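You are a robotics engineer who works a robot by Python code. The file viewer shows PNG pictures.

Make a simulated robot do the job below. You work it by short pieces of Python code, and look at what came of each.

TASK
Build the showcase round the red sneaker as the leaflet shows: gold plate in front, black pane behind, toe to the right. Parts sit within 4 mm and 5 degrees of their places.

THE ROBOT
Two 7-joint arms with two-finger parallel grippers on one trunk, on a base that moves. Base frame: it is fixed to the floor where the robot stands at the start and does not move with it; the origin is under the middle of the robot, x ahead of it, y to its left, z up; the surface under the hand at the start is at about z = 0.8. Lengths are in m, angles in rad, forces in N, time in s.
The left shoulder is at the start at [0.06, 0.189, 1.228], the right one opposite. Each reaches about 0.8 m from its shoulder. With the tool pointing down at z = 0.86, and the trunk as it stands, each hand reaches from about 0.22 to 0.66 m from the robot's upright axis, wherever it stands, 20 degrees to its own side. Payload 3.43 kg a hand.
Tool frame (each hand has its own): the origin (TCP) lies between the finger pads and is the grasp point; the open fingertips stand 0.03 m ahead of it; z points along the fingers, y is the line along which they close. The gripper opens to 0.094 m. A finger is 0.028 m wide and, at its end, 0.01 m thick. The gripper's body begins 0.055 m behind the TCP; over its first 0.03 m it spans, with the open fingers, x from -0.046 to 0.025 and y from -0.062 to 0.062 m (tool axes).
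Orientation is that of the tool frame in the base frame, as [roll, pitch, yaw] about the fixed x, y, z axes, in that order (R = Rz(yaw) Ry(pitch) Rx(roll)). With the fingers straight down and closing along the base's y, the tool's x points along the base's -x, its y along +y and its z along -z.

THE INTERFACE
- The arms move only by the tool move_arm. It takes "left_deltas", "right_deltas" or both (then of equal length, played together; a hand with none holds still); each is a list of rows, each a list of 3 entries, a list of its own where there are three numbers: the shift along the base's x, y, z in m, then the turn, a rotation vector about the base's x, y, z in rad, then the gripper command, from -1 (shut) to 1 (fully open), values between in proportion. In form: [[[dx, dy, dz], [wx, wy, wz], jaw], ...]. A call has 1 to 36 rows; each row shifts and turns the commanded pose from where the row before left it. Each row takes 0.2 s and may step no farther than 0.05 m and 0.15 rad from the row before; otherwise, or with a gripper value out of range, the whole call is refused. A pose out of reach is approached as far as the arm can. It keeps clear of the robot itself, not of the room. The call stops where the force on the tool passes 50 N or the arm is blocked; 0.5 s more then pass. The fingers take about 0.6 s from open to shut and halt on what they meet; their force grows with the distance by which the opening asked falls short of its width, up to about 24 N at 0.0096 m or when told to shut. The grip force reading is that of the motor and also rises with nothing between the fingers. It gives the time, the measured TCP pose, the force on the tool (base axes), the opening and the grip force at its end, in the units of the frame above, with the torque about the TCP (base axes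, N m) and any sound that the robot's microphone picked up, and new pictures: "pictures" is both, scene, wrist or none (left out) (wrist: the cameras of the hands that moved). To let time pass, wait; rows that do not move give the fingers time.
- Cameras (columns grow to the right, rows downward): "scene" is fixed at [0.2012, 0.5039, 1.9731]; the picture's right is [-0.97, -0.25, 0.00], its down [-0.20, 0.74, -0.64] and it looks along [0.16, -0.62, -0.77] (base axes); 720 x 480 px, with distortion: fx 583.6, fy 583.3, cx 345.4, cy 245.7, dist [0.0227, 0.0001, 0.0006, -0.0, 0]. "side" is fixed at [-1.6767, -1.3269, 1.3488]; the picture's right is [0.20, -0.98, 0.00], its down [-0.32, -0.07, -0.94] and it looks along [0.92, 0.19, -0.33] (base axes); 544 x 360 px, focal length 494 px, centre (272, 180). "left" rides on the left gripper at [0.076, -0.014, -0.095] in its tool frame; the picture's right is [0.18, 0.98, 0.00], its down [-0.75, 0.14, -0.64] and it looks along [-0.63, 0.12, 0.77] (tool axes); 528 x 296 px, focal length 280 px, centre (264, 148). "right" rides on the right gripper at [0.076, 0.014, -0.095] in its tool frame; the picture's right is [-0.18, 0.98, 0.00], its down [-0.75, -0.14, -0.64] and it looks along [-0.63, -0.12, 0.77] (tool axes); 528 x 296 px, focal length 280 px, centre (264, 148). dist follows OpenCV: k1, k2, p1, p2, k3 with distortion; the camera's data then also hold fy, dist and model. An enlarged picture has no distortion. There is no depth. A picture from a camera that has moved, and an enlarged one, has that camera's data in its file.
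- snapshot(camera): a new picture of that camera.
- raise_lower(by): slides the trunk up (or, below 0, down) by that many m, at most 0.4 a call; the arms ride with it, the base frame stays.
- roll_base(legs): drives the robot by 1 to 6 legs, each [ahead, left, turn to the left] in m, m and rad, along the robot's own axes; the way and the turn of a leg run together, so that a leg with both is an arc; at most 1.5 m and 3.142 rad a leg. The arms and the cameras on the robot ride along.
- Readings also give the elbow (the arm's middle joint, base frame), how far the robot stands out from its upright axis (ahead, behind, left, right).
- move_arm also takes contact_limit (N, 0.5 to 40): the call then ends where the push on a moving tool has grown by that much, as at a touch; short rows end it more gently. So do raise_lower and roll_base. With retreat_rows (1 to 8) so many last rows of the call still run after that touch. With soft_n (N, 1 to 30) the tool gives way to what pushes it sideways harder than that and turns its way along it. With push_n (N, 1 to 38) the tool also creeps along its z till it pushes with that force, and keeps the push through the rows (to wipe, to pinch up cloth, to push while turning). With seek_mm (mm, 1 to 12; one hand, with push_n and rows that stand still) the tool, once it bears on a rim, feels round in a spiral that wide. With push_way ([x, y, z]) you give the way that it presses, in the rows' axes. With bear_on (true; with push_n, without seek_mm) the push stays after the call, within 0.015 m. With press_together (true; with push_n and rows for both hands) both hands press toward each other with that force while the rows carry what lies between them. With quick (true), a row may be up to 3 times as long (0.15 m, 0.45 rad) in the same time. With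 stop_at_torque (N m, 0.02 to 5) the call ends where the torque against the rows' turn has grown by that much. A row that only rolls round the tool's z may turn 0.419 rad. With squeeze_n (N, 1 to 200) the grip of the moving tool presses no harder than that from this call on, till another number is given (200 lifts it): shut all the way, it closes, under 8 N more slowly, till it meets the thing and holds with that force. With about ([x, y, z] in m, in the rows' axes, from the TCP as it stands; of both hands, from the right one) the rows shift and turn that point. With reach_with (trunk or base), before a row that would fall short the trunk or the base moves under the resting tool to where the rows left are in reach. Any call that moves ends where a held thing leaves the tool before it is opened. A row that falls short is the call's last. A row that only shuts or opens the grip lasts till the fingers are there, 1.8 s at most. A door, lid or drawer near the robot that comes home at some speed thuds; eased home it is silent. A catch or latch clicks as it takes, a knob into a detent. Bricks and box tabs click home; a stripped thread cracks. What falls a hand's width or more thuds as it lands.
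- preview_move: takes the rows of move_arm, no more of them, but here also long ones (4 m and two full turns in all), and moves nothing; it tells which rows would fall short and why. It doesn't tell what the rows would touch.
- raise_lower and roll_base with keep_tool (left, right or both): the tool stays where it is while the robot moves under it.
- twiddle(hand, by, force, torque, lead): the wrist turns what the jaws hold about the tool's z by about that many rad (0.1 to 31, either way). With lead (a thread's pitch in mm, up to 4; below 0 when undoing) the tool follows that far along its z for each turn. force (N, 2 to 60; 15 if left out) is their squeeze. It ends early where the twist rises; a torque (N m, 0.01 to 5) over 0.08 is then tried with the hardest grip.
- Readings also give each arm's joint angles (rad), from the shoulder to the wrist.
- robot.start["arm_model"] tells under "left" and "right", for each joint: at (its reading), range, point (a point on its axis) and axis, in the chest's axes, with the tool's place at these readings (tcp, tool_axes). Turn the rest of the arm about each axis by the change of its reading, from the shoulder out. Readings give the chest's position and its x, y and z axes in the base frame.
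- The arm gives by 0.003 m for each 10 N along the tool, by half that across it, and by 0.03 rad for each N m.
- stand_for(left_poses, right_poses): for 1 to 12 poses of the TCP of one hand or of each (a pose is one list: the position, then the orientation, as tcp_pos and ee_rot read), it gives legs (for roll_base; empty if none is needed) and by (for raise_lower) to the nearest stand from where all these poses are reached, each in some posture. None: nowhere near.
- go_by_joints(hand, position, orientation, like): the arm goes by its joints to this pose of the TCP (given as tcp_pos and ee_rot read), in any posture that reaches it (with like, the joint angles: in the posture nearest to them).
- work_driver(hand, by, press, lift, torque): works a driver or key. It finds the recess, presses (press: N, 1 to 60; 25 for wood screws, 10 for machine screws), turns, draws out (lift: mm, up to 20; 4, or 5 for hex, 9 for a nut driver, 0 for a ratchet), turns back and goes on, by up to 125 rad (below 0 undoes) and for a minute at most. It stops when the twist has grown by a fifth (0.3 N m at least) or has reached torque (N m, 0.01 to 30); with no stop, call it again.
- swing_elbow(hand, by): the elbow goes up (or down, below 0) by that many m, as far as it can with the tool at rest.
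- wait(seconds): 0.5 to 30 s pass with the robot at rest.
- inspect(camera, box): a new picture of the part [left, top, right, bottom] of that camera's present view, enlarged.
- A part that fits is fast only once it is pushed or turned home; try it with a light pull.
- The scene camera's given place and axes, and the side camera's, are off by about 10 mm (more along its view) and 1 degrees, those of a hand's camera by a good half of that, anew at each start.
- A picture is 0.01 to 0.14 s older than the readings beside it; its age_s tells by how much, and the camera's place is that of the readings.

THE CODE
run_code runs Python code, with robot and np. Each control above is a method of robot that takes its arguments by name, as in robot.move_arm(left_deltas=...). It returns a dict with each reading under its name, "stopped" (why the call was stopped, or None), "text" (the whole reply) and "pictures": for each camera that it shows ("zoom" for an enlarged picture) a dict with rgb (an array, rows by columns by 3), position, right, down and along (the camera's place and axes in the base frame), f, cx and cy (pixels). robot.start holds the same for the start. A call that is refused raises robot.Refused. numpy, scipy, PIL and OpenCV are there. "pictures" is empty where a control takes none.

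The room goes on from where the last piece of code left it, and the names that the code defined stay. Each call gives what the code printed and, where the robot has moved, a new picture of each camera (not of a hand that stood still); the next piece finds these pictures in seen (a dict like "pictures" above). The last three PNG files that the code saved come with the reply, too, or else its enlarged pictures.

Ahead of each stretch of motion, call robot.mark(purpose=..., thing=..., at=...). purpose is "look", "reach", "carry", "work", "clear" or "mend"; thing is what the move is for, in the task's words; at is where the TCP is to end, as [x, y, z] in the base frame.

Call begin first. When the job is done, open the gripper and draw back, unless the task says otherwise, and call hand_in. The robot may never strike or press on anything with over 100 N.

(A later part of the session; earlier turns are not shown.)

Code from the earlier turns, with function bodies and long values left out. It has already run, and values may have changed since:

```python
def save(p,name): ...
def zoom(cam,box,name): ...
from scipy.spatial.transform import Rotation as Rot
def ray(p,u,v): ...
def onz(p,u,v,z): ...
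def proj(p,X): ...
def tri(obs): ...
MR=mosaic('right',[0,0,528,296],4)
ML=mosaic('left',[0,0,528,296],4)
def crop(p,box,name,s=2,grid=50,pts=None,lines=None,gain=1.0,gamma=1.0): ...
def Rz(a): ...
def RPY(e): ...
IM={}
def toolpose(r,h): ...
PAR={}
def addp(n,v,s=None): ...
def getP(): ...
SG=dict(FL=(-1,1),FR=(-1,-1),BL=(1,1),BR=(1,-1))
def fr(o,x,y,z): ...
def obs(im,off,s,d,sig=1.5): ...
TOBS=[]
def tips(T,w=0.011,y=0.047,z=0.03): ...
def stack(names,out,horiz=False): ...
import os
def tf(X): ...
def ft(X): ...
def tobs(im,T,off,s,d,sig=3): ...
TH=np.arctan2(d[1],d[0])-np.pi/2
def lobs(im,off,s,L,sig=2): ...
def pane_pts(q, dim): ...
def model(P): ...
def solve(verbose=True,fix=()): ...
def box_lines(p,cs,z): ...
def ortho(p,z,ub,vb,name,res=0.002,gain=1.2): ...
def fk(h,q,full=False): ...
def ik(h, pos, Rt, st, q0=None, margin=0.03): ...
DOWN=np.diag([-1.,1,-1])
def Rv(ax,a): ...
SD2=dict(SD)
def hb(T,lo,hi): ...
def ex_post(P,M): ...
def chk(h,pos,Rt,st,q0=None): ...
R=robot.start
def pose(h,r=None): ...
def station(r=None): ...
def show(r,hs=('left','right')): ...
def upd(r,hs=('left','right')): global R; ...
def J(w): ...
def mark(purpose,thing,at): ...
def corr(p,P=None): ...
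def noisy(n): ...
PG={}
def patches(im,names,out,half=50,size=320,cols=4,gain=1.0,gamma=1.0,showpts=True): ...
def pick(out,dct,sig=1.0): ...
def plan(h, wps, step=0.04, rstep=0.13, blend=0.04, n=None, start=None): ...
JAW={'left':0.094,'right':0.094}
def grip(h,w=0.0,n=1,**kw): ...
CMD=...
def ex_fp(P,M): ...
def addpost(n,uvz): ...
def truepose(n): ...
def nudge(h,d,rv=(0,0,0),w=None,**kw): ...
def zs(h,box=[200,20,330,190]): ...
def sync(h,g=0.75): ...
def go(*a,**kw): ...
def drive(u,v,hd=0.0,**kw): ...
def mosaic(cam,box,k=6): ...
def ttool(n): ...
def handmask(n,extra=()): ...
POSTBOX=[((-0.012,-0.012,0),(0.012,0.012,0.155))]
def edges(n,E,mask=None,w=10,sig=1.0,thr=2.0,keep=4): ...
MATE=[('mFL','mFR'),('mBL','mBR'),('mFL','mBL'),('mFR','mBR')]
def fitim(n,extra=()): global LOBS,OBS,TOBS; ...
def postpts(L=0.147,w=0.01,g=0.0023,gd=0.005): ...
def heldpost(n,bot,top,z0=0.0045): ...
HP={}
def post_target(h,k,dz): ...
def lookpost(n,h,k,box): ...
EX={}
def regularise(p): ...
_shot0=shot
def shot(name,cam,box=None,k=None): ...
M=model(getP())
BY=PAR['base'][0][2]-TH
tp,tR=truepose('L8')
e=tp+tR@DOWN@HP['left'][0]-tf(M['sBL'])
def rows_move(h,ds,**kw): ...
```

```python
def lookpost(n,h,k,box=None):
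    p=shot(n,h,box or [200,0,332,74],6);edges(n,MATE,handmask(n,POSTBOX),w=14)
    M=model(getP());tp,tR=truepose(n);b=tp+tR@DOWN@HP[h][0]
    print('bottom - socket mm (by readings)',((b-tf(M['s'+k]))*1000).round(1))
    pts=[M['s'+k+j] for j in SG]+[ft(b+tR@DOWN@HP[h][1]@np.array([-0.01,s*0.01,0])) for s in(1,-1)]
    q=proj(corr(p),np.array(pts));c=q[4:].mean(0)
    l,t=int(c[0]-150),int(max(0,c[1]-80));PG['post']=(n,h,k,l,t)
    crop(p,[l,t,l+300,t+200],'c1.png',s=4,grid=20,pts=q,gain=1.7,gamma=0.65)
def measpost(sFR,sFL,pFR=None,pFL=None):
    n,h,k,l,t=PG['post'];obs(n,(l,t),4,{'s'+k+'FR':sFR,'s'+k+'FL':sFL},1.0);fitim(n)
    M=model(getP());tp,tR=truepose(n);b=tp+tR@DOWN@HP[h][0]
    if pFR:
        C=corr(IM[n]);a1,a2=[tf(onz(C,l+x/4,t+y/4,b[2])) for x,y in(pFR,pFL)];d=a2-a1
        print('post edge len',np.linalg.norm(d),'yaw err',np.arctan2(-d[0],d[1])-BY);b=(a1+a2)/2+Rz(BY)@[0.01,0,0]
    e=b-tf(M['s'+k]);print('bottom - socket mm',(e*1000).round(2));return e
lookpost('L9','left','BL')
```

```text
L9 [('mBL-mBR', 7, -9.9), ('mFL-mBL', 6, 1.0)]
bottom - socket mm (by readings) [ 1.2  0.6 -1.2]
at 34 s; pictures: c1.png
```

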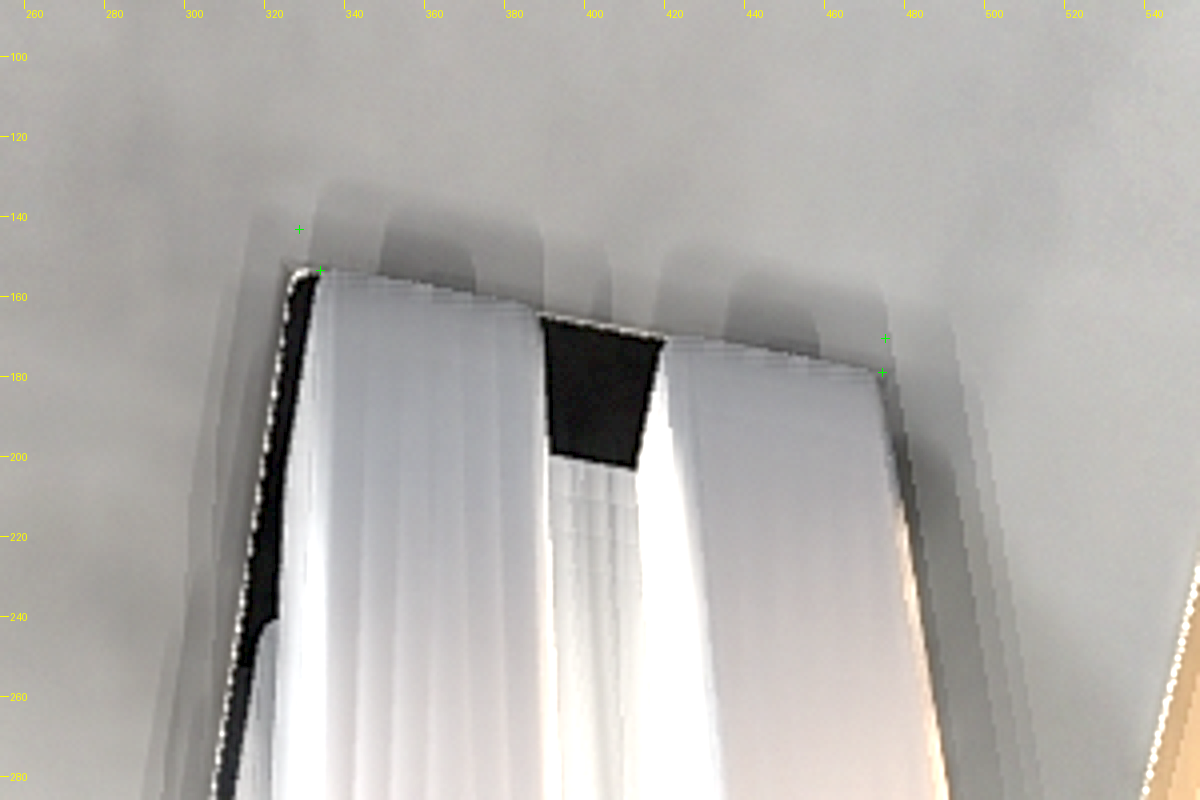

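```python
rows_move('left',[[0.0003,-0.0007,0.0002]])
rows_move('left',[[0,0,0]]*6,push_n=14,seek_mm=2)
print('bottom z',pose('left')[0][2]-0.1517)
lookpost('L10','left','BL',[200,0,332,190])
crop(IM['L10'],[100,50,700,1100],'c2.png',s=0.9,gain=1.3)
```

```text
t 34.0 stopped None st [ 0.2312  0.2155 -0.0019  1.318 ]
  left [0.6949 0.472  0.9761] rot [ 0.0016 -0.006  -0.014 ] F [-0.7  0.2 -0.8] T [ 0.02 -0.02 -0.03] w 0.0196 g 24.7
   ["left joints allow a turn about the tool's z of: [2.793, -3.142]"]
t 39.4 stopped stopped in row 6 (left hand): it sank and bears again, or is held from two sides; the commanded pose is now the measured one st [ 0.2317  0.2158 -0.0019  1.3178]
  left [0.699  0.4698 0.9558] rot [ 0.0116  0.0009 -0.013 ] F [-0.1  0.8  0.9] T [-0.04  0.09 -0.04] w 0.0196 g 23.9
   ["left joints allow a turn about the tool's z of: [2.793, -3.142]", 'the left tool went since the first touch: [0.0023, -0.0029, -0.02]', 'stopped in row 6 (left hand): it sank and bears again, or is held from two sides; the commanded pose is now the measured one']
bottom z 0.8040999999999998
L10 [('mBL-mBR', 6, -10.1), ('mFL-mBL', 9, 4.1)]
bottom - socket mm (by readings) [  2.7  -0.3 -20.9]
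at 39 s; pictures: scene, left, side, c1.png, c2.png
```

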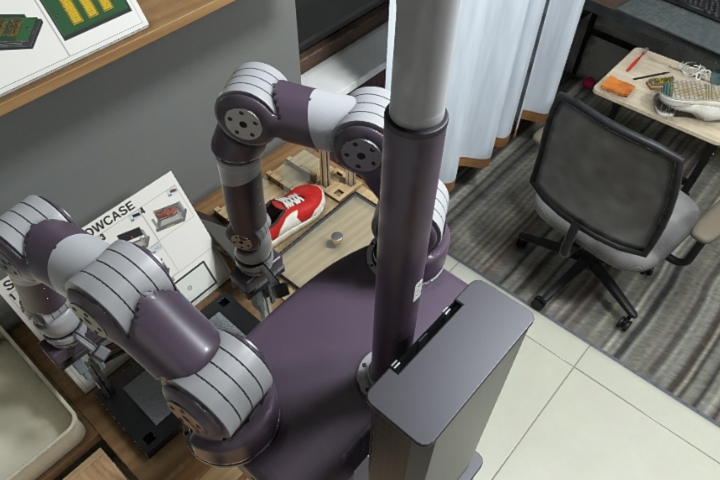

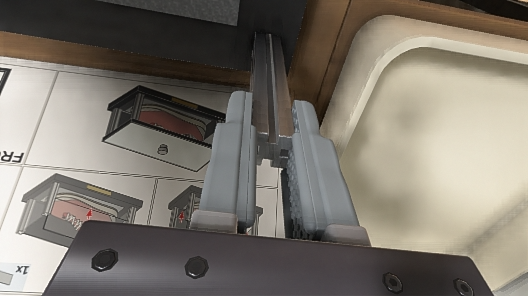

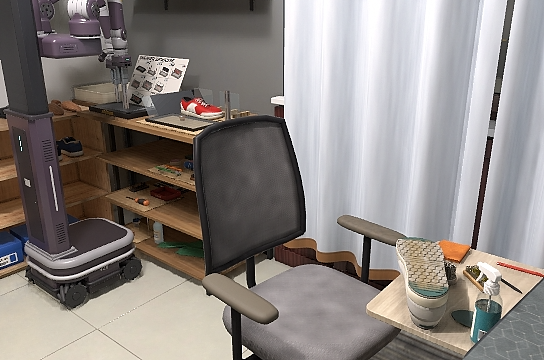

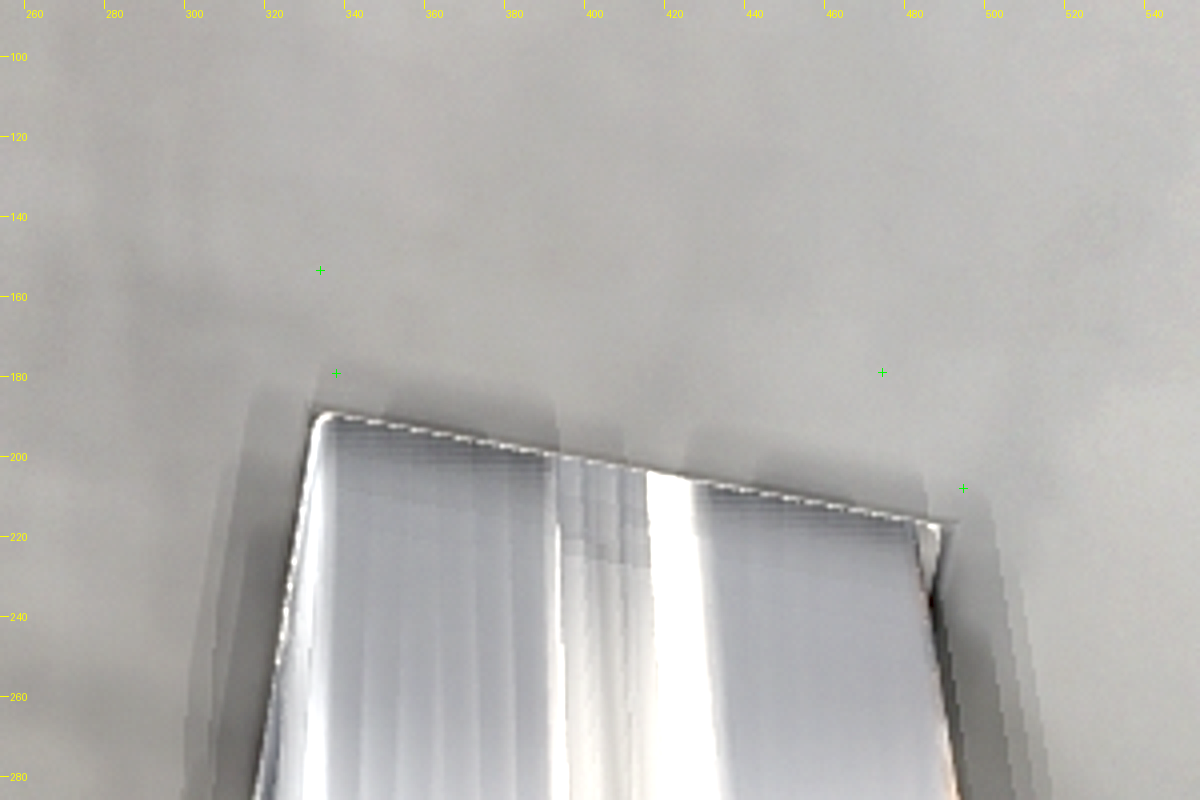

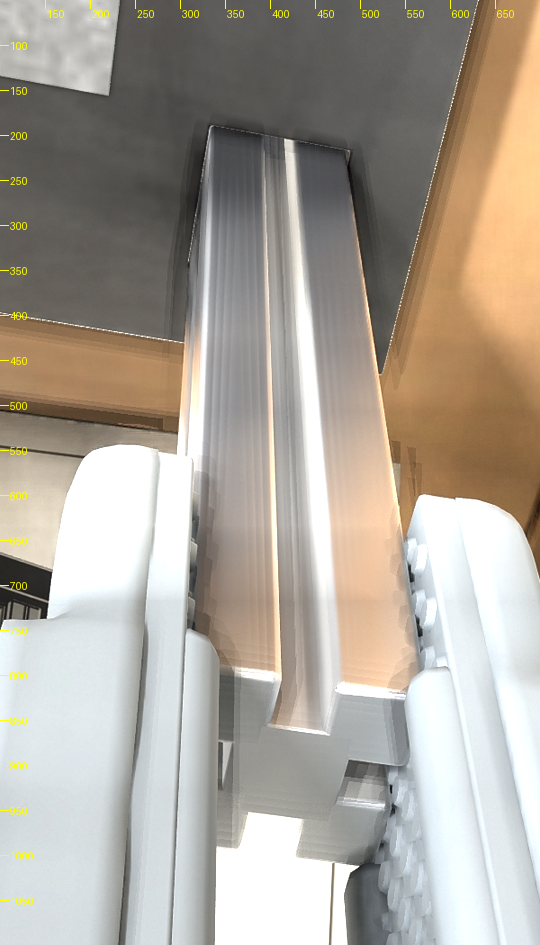

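```python
C=corr(IM['L1']);X=M['sBRBL'];u0,v0=proj(C,M['sBR'])[0]
for d in(0.016,0.018,0.02,0.022,0.024): print(d,((proj(C,X-[0,0,d])[0]-proj(C,X)[0])*320/120).round(1))
print('seen',np.array([162-222,205-260]))
mark('work','post',pose('left')[0])
rows_move('left',[[-0.001,0.001,0.001,-0.005,0,0],[0,0,0.0015],[0,0,0.0015],[0,0,0],[0,0,0]],contact_limit=3)
print(R['text'].split('\n')[1:6])
```

```text
0.016 [-49.9 -44.5]
0.018 [-55.9 -49.8]
0.02 [-61.9 -55.1]
0.022 [-67.8 -60.4]
0.024 [-73.6 -65.6]
seen [-60 -55]
t 40.6 stopped None st [ 0.2316  0.2154 -0.0019  1.318 ]
  left [0.6976 0.4712 0.9598] rot [ 0.0086 -0.001  -0.01  ] F [-0.4 -1.1 -0.6] T [-0.13 -0.02  0.05] w 0.0196 g 24.0
   ["left joints allow a turn about the tool's z of: [2.793, -3.142]"]
['left_tcp_pos: [0.8354, 0.1037, 0.9598]', 'left_ee_rot: [3.133, 0.001, 2.661]', 'left_contact_force: [-0.8, -0.8, -0.6]', 'left_mean force: [-0.5, -0.81, -1.05]', 'left_torque: [-0.13, 0.04, 0.05]']
at 41 s; pictures: scene, left, side
```

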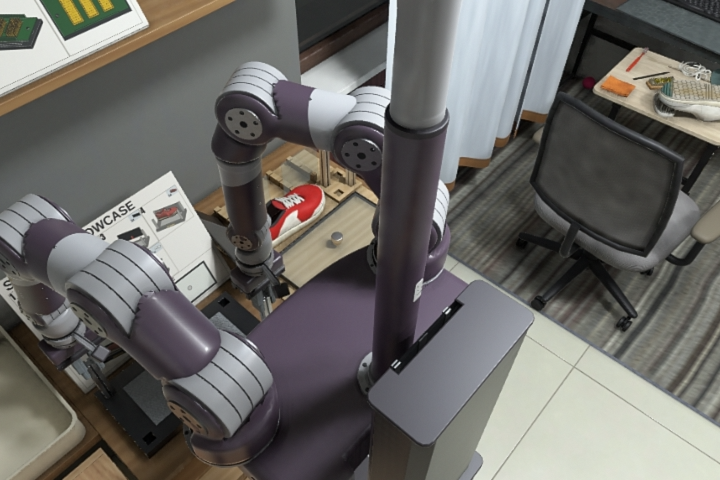

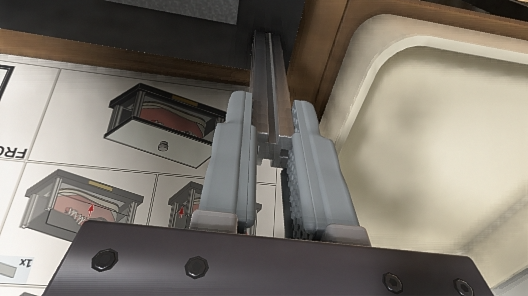

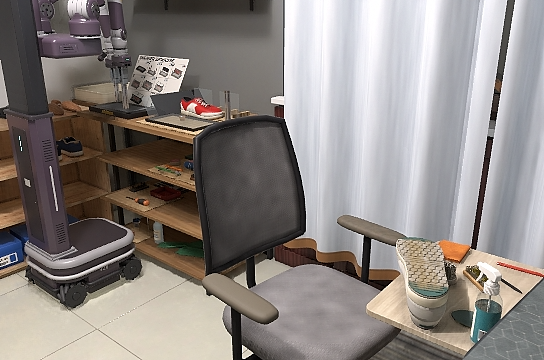

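```python
rows_move('left',[[-0.0004,0.0007,-0.002,-0.006,0,0],[0,0,0],[0,0,0],[0,0,0],[0,0,0],[0,0,0],[0,0,0]],push_n=28)
print('bottom z',pose('left')[0][2]-0.1517)
```

```text
t 42.2 stopped None st [ 0.2277  0.2137 -0.0019  1.3188]
  left [0.6987 0.4709 0.9556] rot [ 0.0066 -0.003  -0.01  ] F [-2.3 -0.8 27.5] T [-0.11  0.19  0.  ] w 0.0196 g 23.9
   ["left joints allow a turn about the tool's z of: [2.793, -3.142]"]
bottom z 0.8038999999999998
at 42 s; pictures: scene, left, side
```

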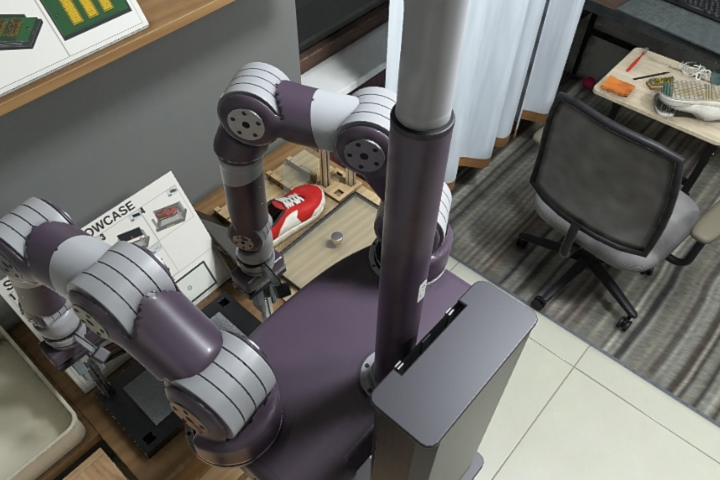

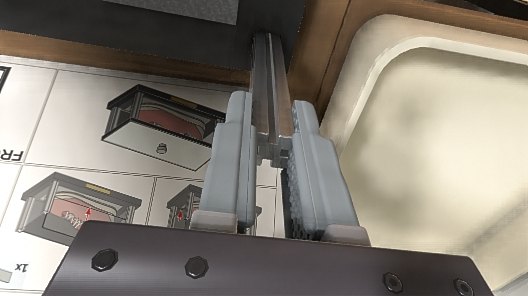

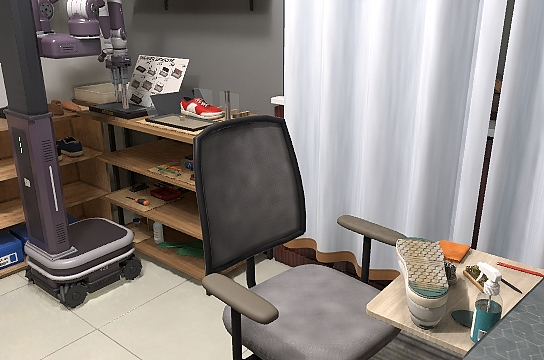

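```python
rows_move('left',[[0,0,0.004],[0,0,0.004],[0,0,0.003],[0,0,0],[0,0,0],[0,0,0]])
print('bottom z',pose('left')[0][2]-0.1517,[l for l in R['text'].split('\n') if 'mean' in l])
```

```text
t 43.5 stopped None st [ 0.2312  0.2141 -0.0019  1.3188]
  left [0.6984 0.4714 0.9548] rot [ 0.0055 -0.009  -0.0109] F [0.4 0.2 2.3] T [-0.03 -0.2   0.02] w 0.0196 g 24.0
   ["left joints allow a turn about the tool's z of: [2.793, -3.142]"]
bottom z 0.8030999999999999 ['left_mean force: [0.32, -0.75, 2.74]', 'right_mean force: [-0.17, 0.11, -0.8]']
at 44 s; pictures: scene, side
```

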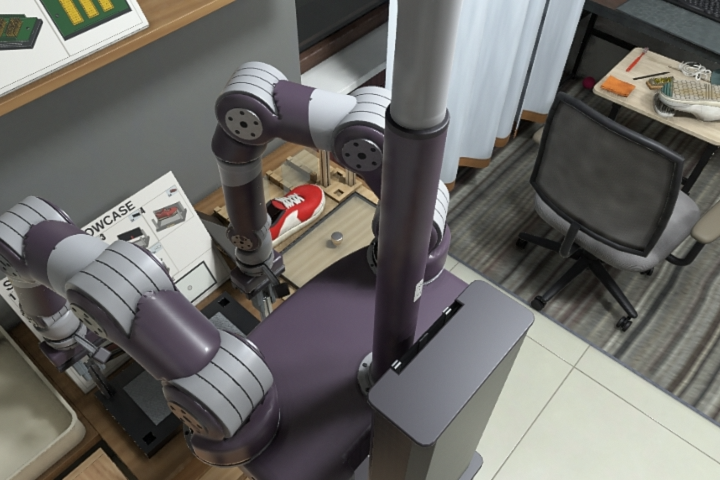

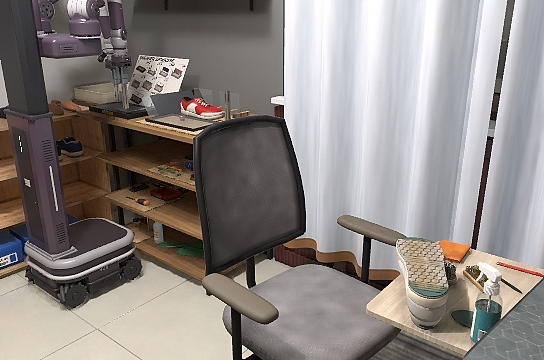

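```python
rows_move('left',[[-0.001,0.0003,0.0015,0,0.003,0],[0,0,0.0018],[0,0,0],[0,0,0],[0,0,0]])
print('bottom z',pose('left')[0][2]-0.1517,[l for l in R['text'].split('\n') if 'mean' in l])
```

```text
t 44.6 stopped None st [ 0.2321  0.216  -0.0019  1.3186]
  left [0.6972 0.4723 0.9577] rot [ 0.0026 -0.006  -0.011 ] F [ 1.7 -0.6 -0.8] T [-0.07 -0.28  0.  ] w 0.0196 g 24.0
   ["left joints allow a turn about the tool's z of: [2.793, -3.142]"]
bottom z 0.8059999999999998 ['left_mean force: [1.53, -1.29, -0.92]', 'right_mean force: [0.05, -0.25, -0.95]']
at 45 s; pictures: scene, side
```

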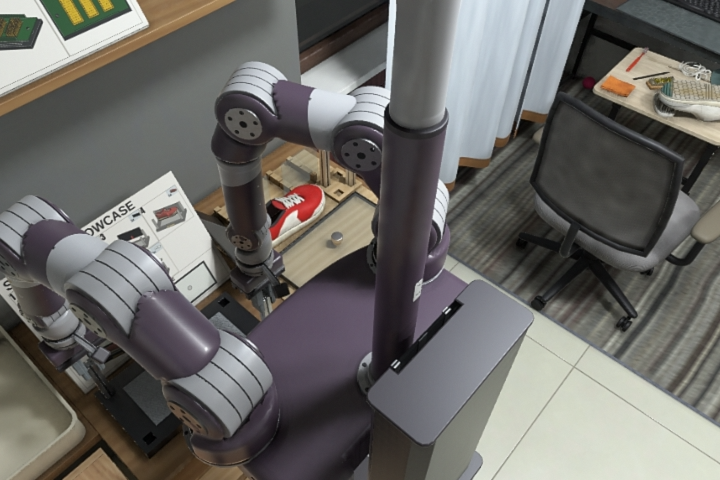

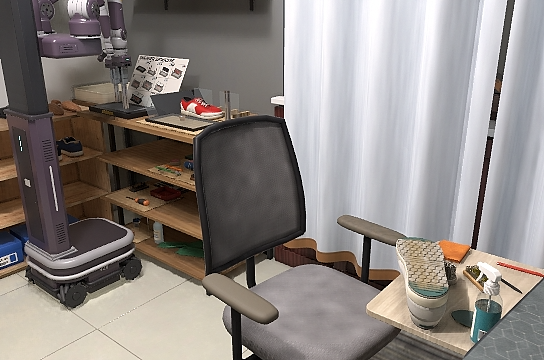

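```python
print('wall',tf(onz(corr(ML),528*4-2,178*4,0.8)),tf(onz(corr(ML),462*4,219*4,0.8)))
rows_move('left',[[0.001,0,-0.003],[0,0,0]])
CMD['left']=pose('left');p=CMD['left'][0]
RL90=Rz(-np.pi/2+BY)@DOWN
mark('clear','post',[0.60,0.66,1.07])
grip('left',0.04)
HP['right']=(HP['right'][0],Rot.from_rotvec([-0.0007,-0.001,-0.001]).as_matrix())
sync('right')
tg,Rg=post_target('right','FL',0.005)
WL=[(p+[0,0,0.06],None,None),([0.60,0.66,1.07],RL90,0.03)]
pr=CMD['right'][0]
WR=[(tg+[0,-0.03,0.02],Rg,None),(tg,Rg,None)]
pp=go(left=WL,right=WR,preview=True,step=0.035,blend=0.025)
print([round(float(np.linalg.norm(a[0]-b[0])),3) for a,b in zip(pp['left'][1],pp['right'][1])])
```

```text
wall [0.2638 0.8315 0.8   ] [0.372  0.8513 0.8   ]
t 45.1 stopped None st [ 0.2318  0.216  -0.0018  1.3187]
  left [0.6957 0.472  0.955 ] rot [ 0.0026 -0.002  -0.011 ] F [0.9 0.6 1.5] T [-0.04 -0.09  0.01] w 0.0196 g 24.0
   ["left joints allow a turn about the tool's z of: [2.793, -3.142]"]
t 45.7 stopped None st [ 0.2316  0.2161 -0.0017  1.3186]
  left [0.6961 0.4714 0.9536] rot [ 0.0016 -0.002  -0.011 ] F [ 0.4  0.5 -0.1] T [-0.01 -0.03  0.03] w 0.0395 g 0.1
   ["left joints allow a turn about the tool's z of: [2.793, -3.142]"]
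15 every row is in reach
[0.343, 0.321, 0.308, 0.297, 0.286, 0.276, 0.265, 0.255, 0.246, 0.236, 0.227, 0.218, 0.212, 0.211, 0.212]
at 46 s; pictures: scene, left, side
```

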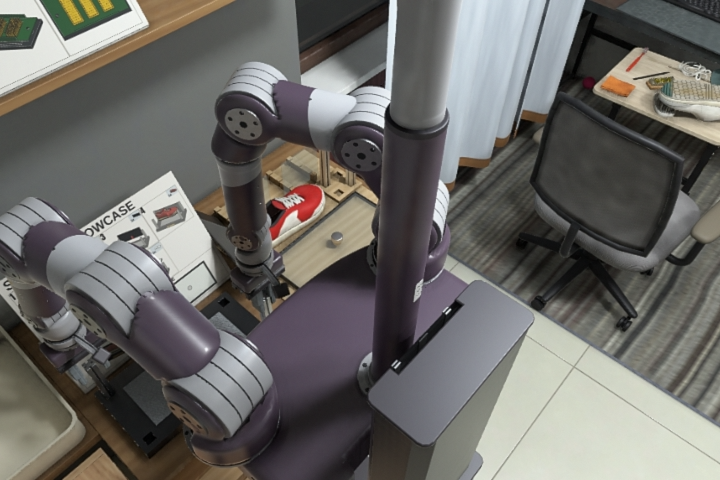

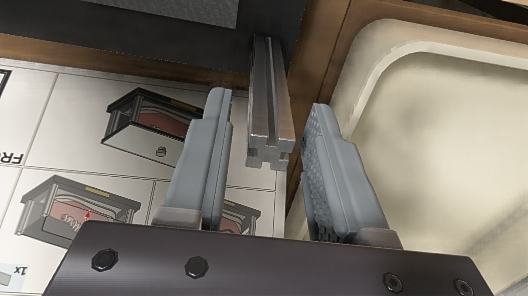

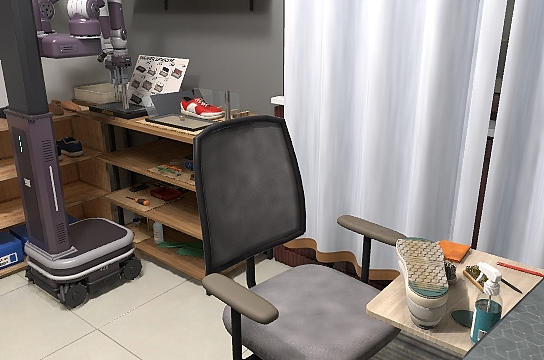

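```python
L11=shot('L11','left',[130,0,400,200])
mark('carry','post',tg-[0,0,0.025])
go(left=WL,right=WR,step=0.035,blend=0.025)
lookpost('R12','right','FL')
S12=shot('S12','scene',[80,330,200,470])
patches('S12',['bBL','bFL','bbFL','mBL'],'c2.png',half=45,gain=1.8,gamma=0.7)
```

```text
t 49.1 stopped stopped in row 15 (left hand): the arm was blocked (forearm on something outside); the commanded pose is now the measured one st [ 0.2335  0.2088 -0.0035  1.3227]
  left [0.6119 0.6269 1.0632] rot [-0.0069  0.0131 -1.4189] F [ 1.5 -3.6  0.5] T [ 0.26  0.17 -0.04] w 0.0307 g 0.4
  right [0.5512 0.4429 0.9971] rot [ 0.0046  0.007  -0.009 ] F [ 0.1  0.  -0.8] T [ 0.01 -0.    0.03] w 0.0193 g 24.5
   ["left joints allow a turn about the tool's z of: [0.873, -4.887]", "right joints allow a turn about the tool's z of: [1.92, -4.014]", 'the left forearm leant on something, up to 46 N', 'hardest press of base, trunk or arm so far: 43 N', 'stops so far: 1', 'stopped in row 15 (left hand): the arm was blocked (forearm on something outside); the commanded pose is now the measured one']
   err left [ 11.9 -33.1  -6.8] [0.0041 0.0129 0.1615]
   err right [ -1.3 -30.3  15. ] [ 0.0039  0.006  -0.0003]
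R12 [('mFL-mFR', 11, -3.1)]
bottom - socket mm (by readings) [ -1.5 -30.2  20.4]
at 49 s; hardest press of base, trunk or arm so far: 43 N; pictures: scene, right, left, side, c1.png, c2.png
```

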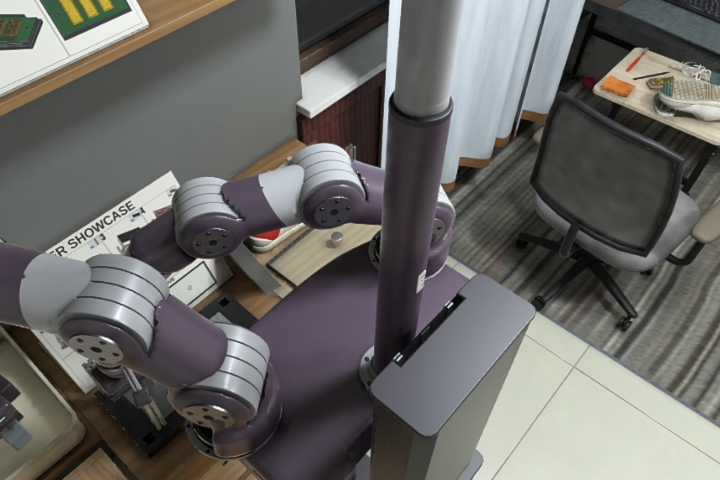

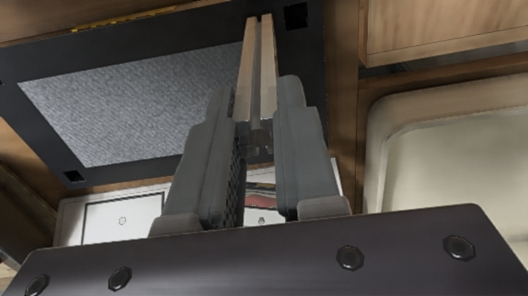

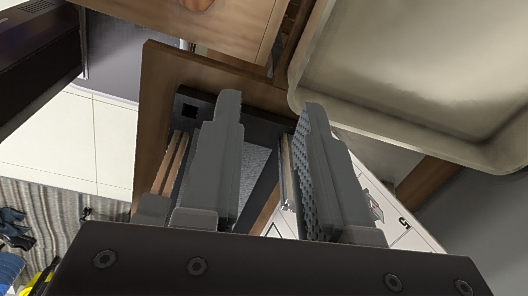

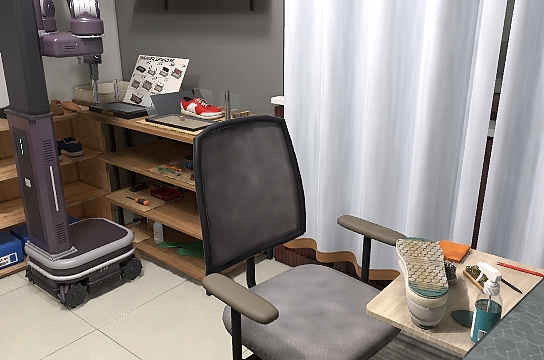

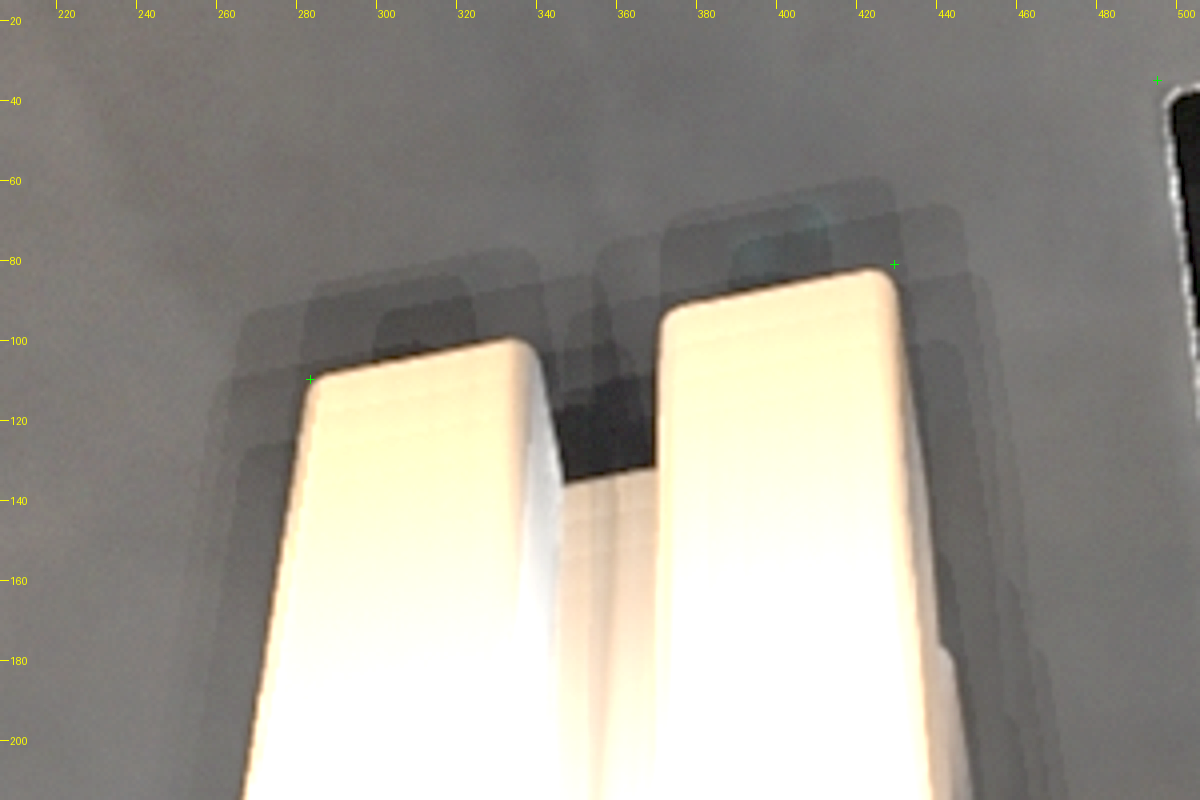

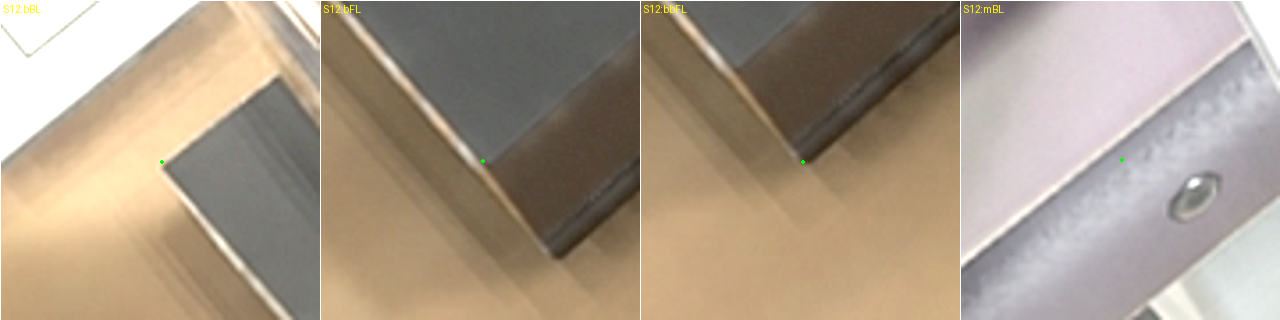

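```python
print(R['text'])
def links(h,r=None):
    r=r or R;_,_,pts=fk(h,r[h+'_joint angles'],True);A=np.array(r['chest axes']).T
    return tf(np.array(r['chest position'])+pts@A.T)
print(links('left'));print(links('right'))
z=zoom('side',[0,0,120,80],'c1.png')
CD0=corr(SD2)
for uv in [(24,0),(27,14),(36,0)]:
    o,d=ray(CD0,*uv);o=tf(o);d=tf(d);print(uv,(o+d*(0.85-o[1])/d[1]).round(3))
crop(robot.start['pictures']['side'],[0,0,272,100],'c2.png',s=4,grid=20)
crop(IM['R12'],[0,0,100,100],'a.png');os.remove('a.png')
```

```text
time_s: 49.1
left_tcp_pos: [0.8297, 0.2813, 1.0632]
left_ee_rot: [-3.129, -0.005, 1.252]
left_contact_force: [-0.3, -3.9, 0.5]
left_torque: [0.31, 0.03, -0.04]
left_width: 0.0307
left_grasp_force: 0.4
left_joint angles: [0.625, 0.62, 0.456, 1.63, -0.012, 0.447, -2.03]
left_elbow: [0.684, 0.2676, 1.4999]
right_tcp_pos: [0.6921, 0.1448, 0.9971]
right_ee_rot: [3.137, -0.007, 2.662]
right_contact_force: [0.1, 0.0, -0.8]
right_torque: [0.01, -0.01, 0.03]
right_width: 0.0193
right_grasp_force: 24.5
right_joint angles: [-1.021, 1.031, 0.412, 1.018, 0.002, 0.682, 1.025]
right_elbow: [0.5249, 0.0466, 1.3927]
left joints allow a turn about the tool's z of: [0.873, -4.887]
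right joints allow a turn about the tool's z of: [1.92, -4.014]
the left forearm leant on something, up to 46 N
trunk travel left (down, up): [-0.895, 0.095]
robot x, y, heading: [0.3015, 0.0842, -0.474]
stands out: [0.438, 0.262, 0.516, 0.285]
chest position: [0.3028, 0.0802, 1.3227]
chest axes: [[0.8897, -0.4566, -0.0036], [0.4566, 0.8897, 0.0046], [0.0011, -0.0057, 1.0]]
hardest press of base, trunk or arm so far: 43 N
stops so far: 1
stopped in row 15 (left hand): the arm was blocked (forearm on something outside); the commanded pose is now the measured one
[[0.292  0.3986 1.2238]
 [0.2922 0.3982 1.3238]
 [0.3675 0.4515 1.453 ]
 [0.4946 0.5422 1.498 ]
 [0.5497 0.582  1.4342]
 [0.6125 0.6278 1.2674]
 [0.6114 0.6279 1.1974]]
[[0.2907 0.0209 1.2222]
 [0.2909 0.0205 1.3222]
 [0.3627 0.1361 1.4042]
 [0.4477 0.2739 1.3904]
 [0.4904 0.3433 1.3451]
 [0.551  0.4423 1.2024]
 [0.5507 0.4425 1.1324]]
(24, 0) [0.44  0.85  1.365]
(27, 14) [0.444 0.85  1.294]
(36, 0) [0.506 0.85  1.365]
at 49 s; hardest press of base, trunk or arm so far: 43 N; pictures: c1.png, c2.png
```

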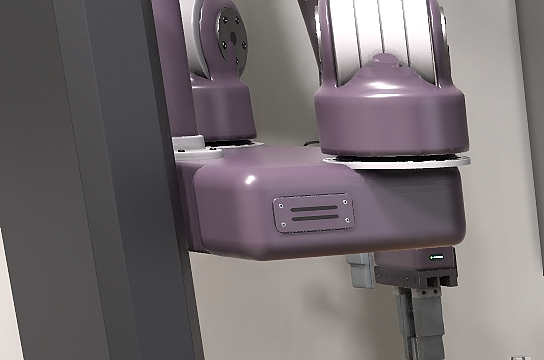

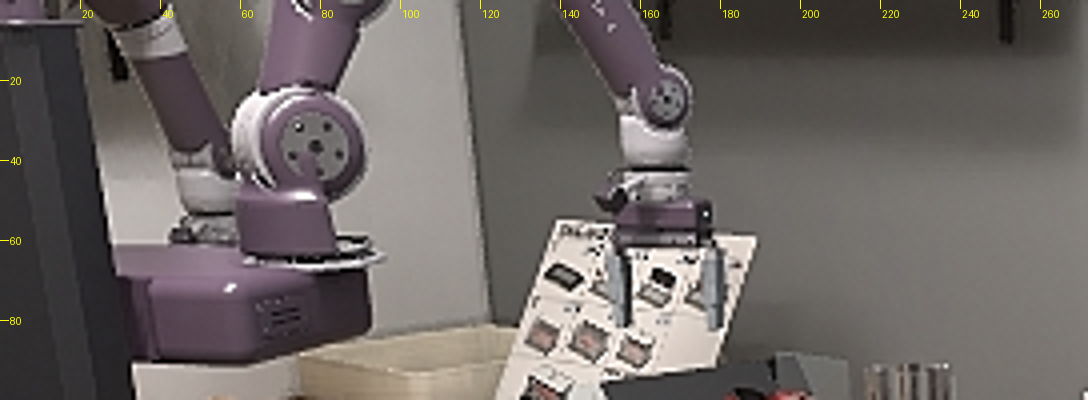

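```python
mark('mend','left arm clear of the wall shelf',[0.72,0.572,1.04])
go(left=[([0.635,0.592,1.05],None,None),([0.72,0.572,1.04],RL90,None)],step=0.03,blend=0.02)
print(links('left')[3:6]);show(R)
```

```text
t 50.8 stopped None st [ 0.2309  0.215  -0.0035  1.3226]
  left [0.7189 0.5762 1.0385] rot [-0.006 -0.005 -1.583] F [ 0.  -0.3 -0.1] T [-0.04  0.03  0.01] w 0.0307 g 0.3
   ["left joints allow a turn about the tool's z of: [1.047, -4.887]", 'the left forearm leant on something, up to 25 N', 'hardest press of base, trunk or arm so far: 43 N', 'stops so far: 1']
   err left [-1.1  4.2 -1.5] [-0.007   0.0007 -0.0025]
[[0.5501 0.5104 1.4492]
 [0.6214 0.5392 1.3965]
 [0.7163 0.5773 1.2436]]
t 50.8 stopped None st [ 0.2309  0.215  -0.0035  1.3226]
  left [0.7189 0.5762 1.0385] rot [-0.006 -0.005 -1.583] F [ 0.  -0.3 -0.1] T [-0.04  0.03  0.01] w 0.0307 g 0.3
  right [0.5511 0.4477 0.9956] rot [-0.0046  0.006  -0.0089] F [ 0.2  0.4 -0.6] T [ 0.01  0.   -0.02] w 0.0193 g 23.8
   ["left joints allow a turn about the tool's z of: [1.047, -4.887]", 'the left forearm leant on something, up to 25 N', 'hardest press of base, trunk or arm so far: 43 N', 'stops so far: 1']
at 51 s; hardest press of base, trunk or arm so far: 43 N; pictures: scene, right, left, side
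```

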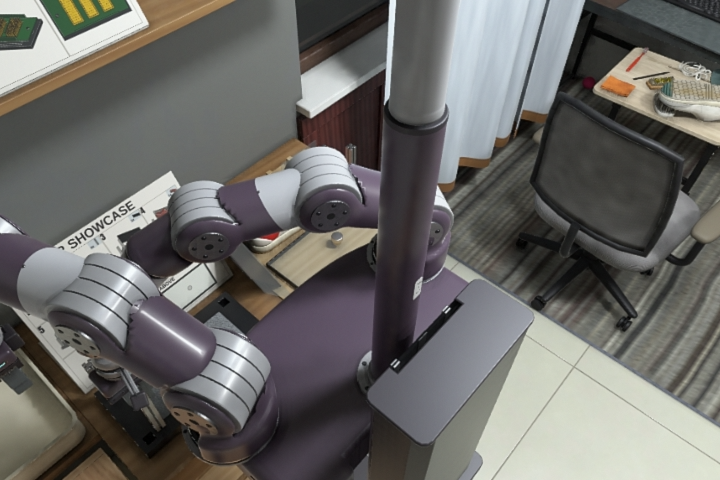

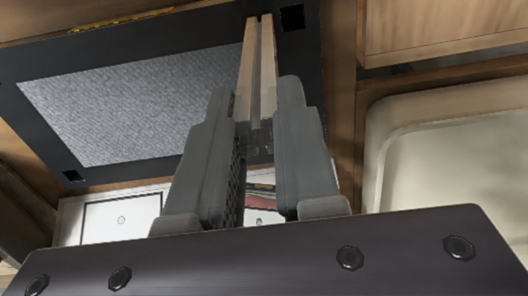

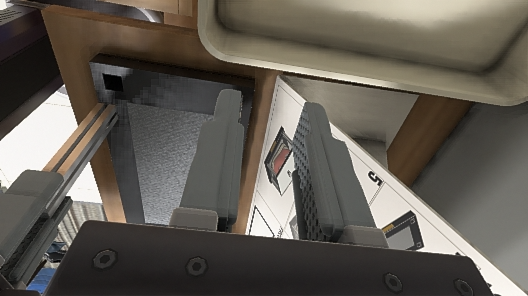

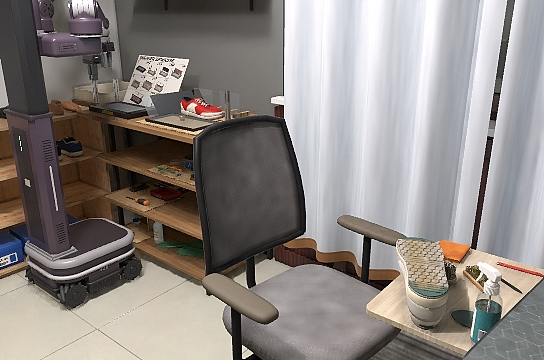

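```python
R13=shot('R13','right',[0,0,400,200]);edges('R13',MATE,handmask('R13',POSTBOX),w=14);fitim('R13')
CMD['right']=truepose('R13');print(CMD['right'][0])
tg,Rg=post_target('right','FL',0.003)
mark('carry','post',tg-[0,0,0.023])
go(right=[(tg+[0,-0.004,0.009],Rg,None),(tg,Rg,None)],step=0.012,blend=0.008)
lookpost('R14','right','FL')
```

```text
R13 [('mFL-mFR', 73, -0.4), ('mBL-mBR', 33, -0.6), ('mFR-mBR', 80, 0.3)]
n_R13 [-0.0001 -0.     -0.0001  0.0001  0.0003  0.0003] +- [0.0002 0.0004 0.0004 0.0008 0.0009 0.0008]
rms 0.23222561117367332 []
[0.5512 0.4468 0.9953]
t 52.6 stopped None st [ 0.231   0.2153 -0.0035  1.3225]
  right [0.5543 0.4715 0.9811] rot [-0.0016  0.002  -0.01  ] F [ 0.8  0.1 -0.1] T [-0.01 -0.    0.01] w 0.0193 g 23.3
   ["right joints allow a turn about the tool's z of: [1.92, -4.014]", 'hardest press of base, trunk or arm so far: 43 N', 'stops so far: 1']
   err right [ 1.8 -1.7  1. ] [-0.0023  0.001  -0.0013]
R14 [('mFL-mFR', 8, -4.3)]
bottom - socket mm (by readings) [ 0.9 -2.   3.7]
at 53 s; hardest press of base, trunk or arm so far: 43 N; pictures: scene, right, side, c1.png
```

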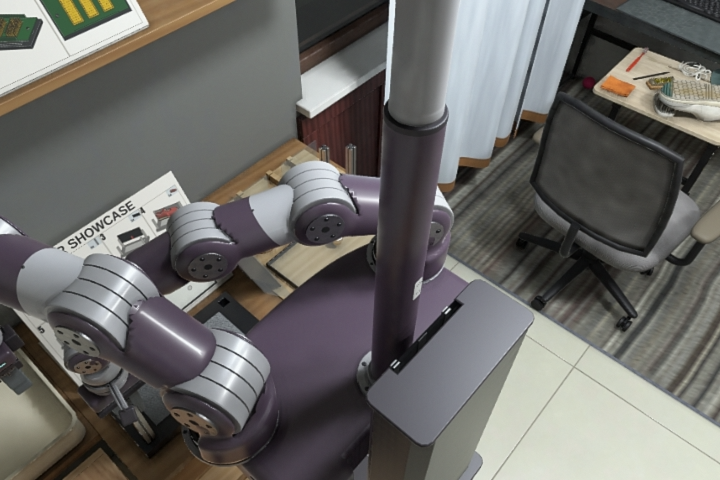

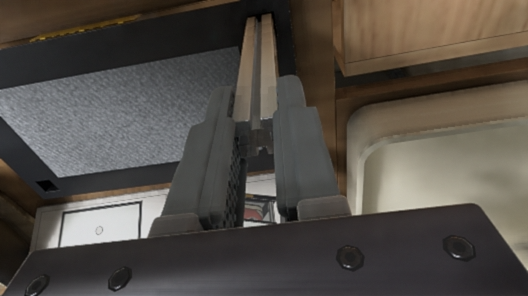

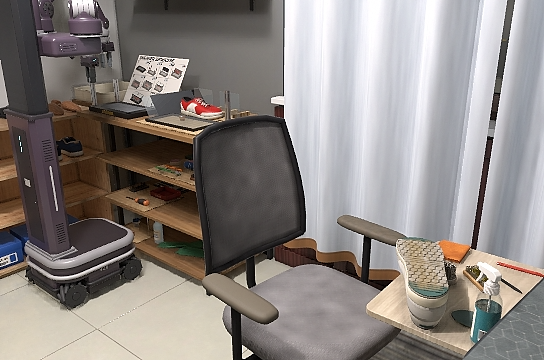

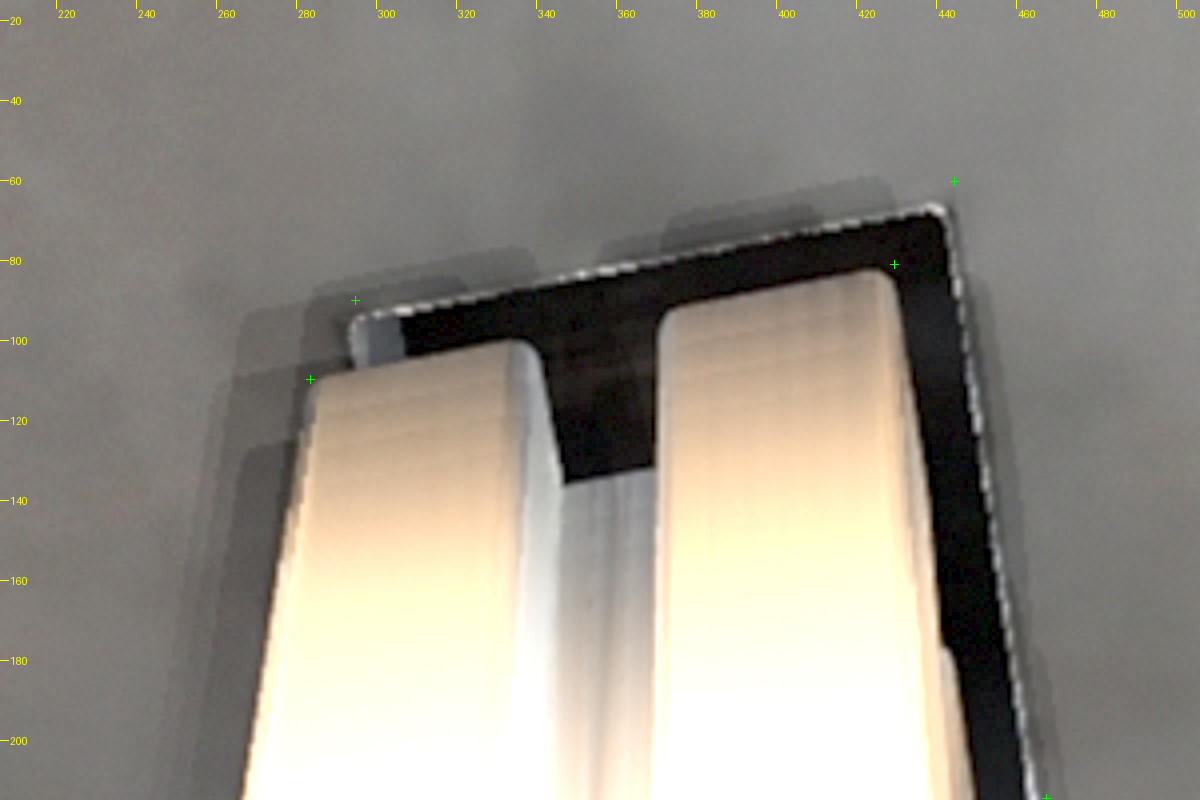

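```python
e=measpost((349,318),(944,205))
def insert_post(h,e):
    mark('work','post',pose(h)[0]+[0,0,-e[2]-0.02])
    d=e[2]+0.0225-0.001;n=5
    rows_move(h,[[-e[0],-e[1],-0.001],[0,0,0]]+[[0,0,-d/n]]*n,contact_limit=4)
    zb=pose(h)[0][2]+HP[h][0][2];print('bottom z',zb)
    if zb>0.81:
        rows_move(h,[[0,0,0]]*4,push_n=10,seek_mm=2);zb=pose(h)[0][2]+HP[h][0][2];print('bottom z',zb)
    return zb
insert_post('right',e)
```

```text
n_R14 [-0.0003  0.0006 -0.0001  0.0003  0.0002 -0.    ] +- [0.0002 0.0002 0.0005 0.001  0.001  0.001 ]
rms 0.4690177893958334 []
bottom - socket mm [ 0.34 -1.63  3.56]
t 55.0 stopped stopped in row 7 (right hand): the force on the tool changed by as much as was asked; the commanded pose now lies on the row's line, as far along as the tool got st [ 0.231   0.2151 -0.0035  1.3225]
  right [0.553  0.4734 0.9561] rot [-0.0036  0.002  -0.01  ] F [ 0.6  0.1 -0.5] T [ 0.03 -0.03  0.01] w 0.0193 g 24.0
   ["right joints allow a turn about the tool's z of: [1.92, -4.014]", 'hardest press of base, trunk or arm so far: 43 N', 'stops so far: 1', "stopped in row 7 (right hand): the force on the tool changed by as much as was asked; the commanded pose now lies on the row's line, as far along as the tool got"]
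bottom z 0.8043761800233915
at 55 s; hardest press of base, trunk or arm so far: 43 N; pictures: scene, right, side
```

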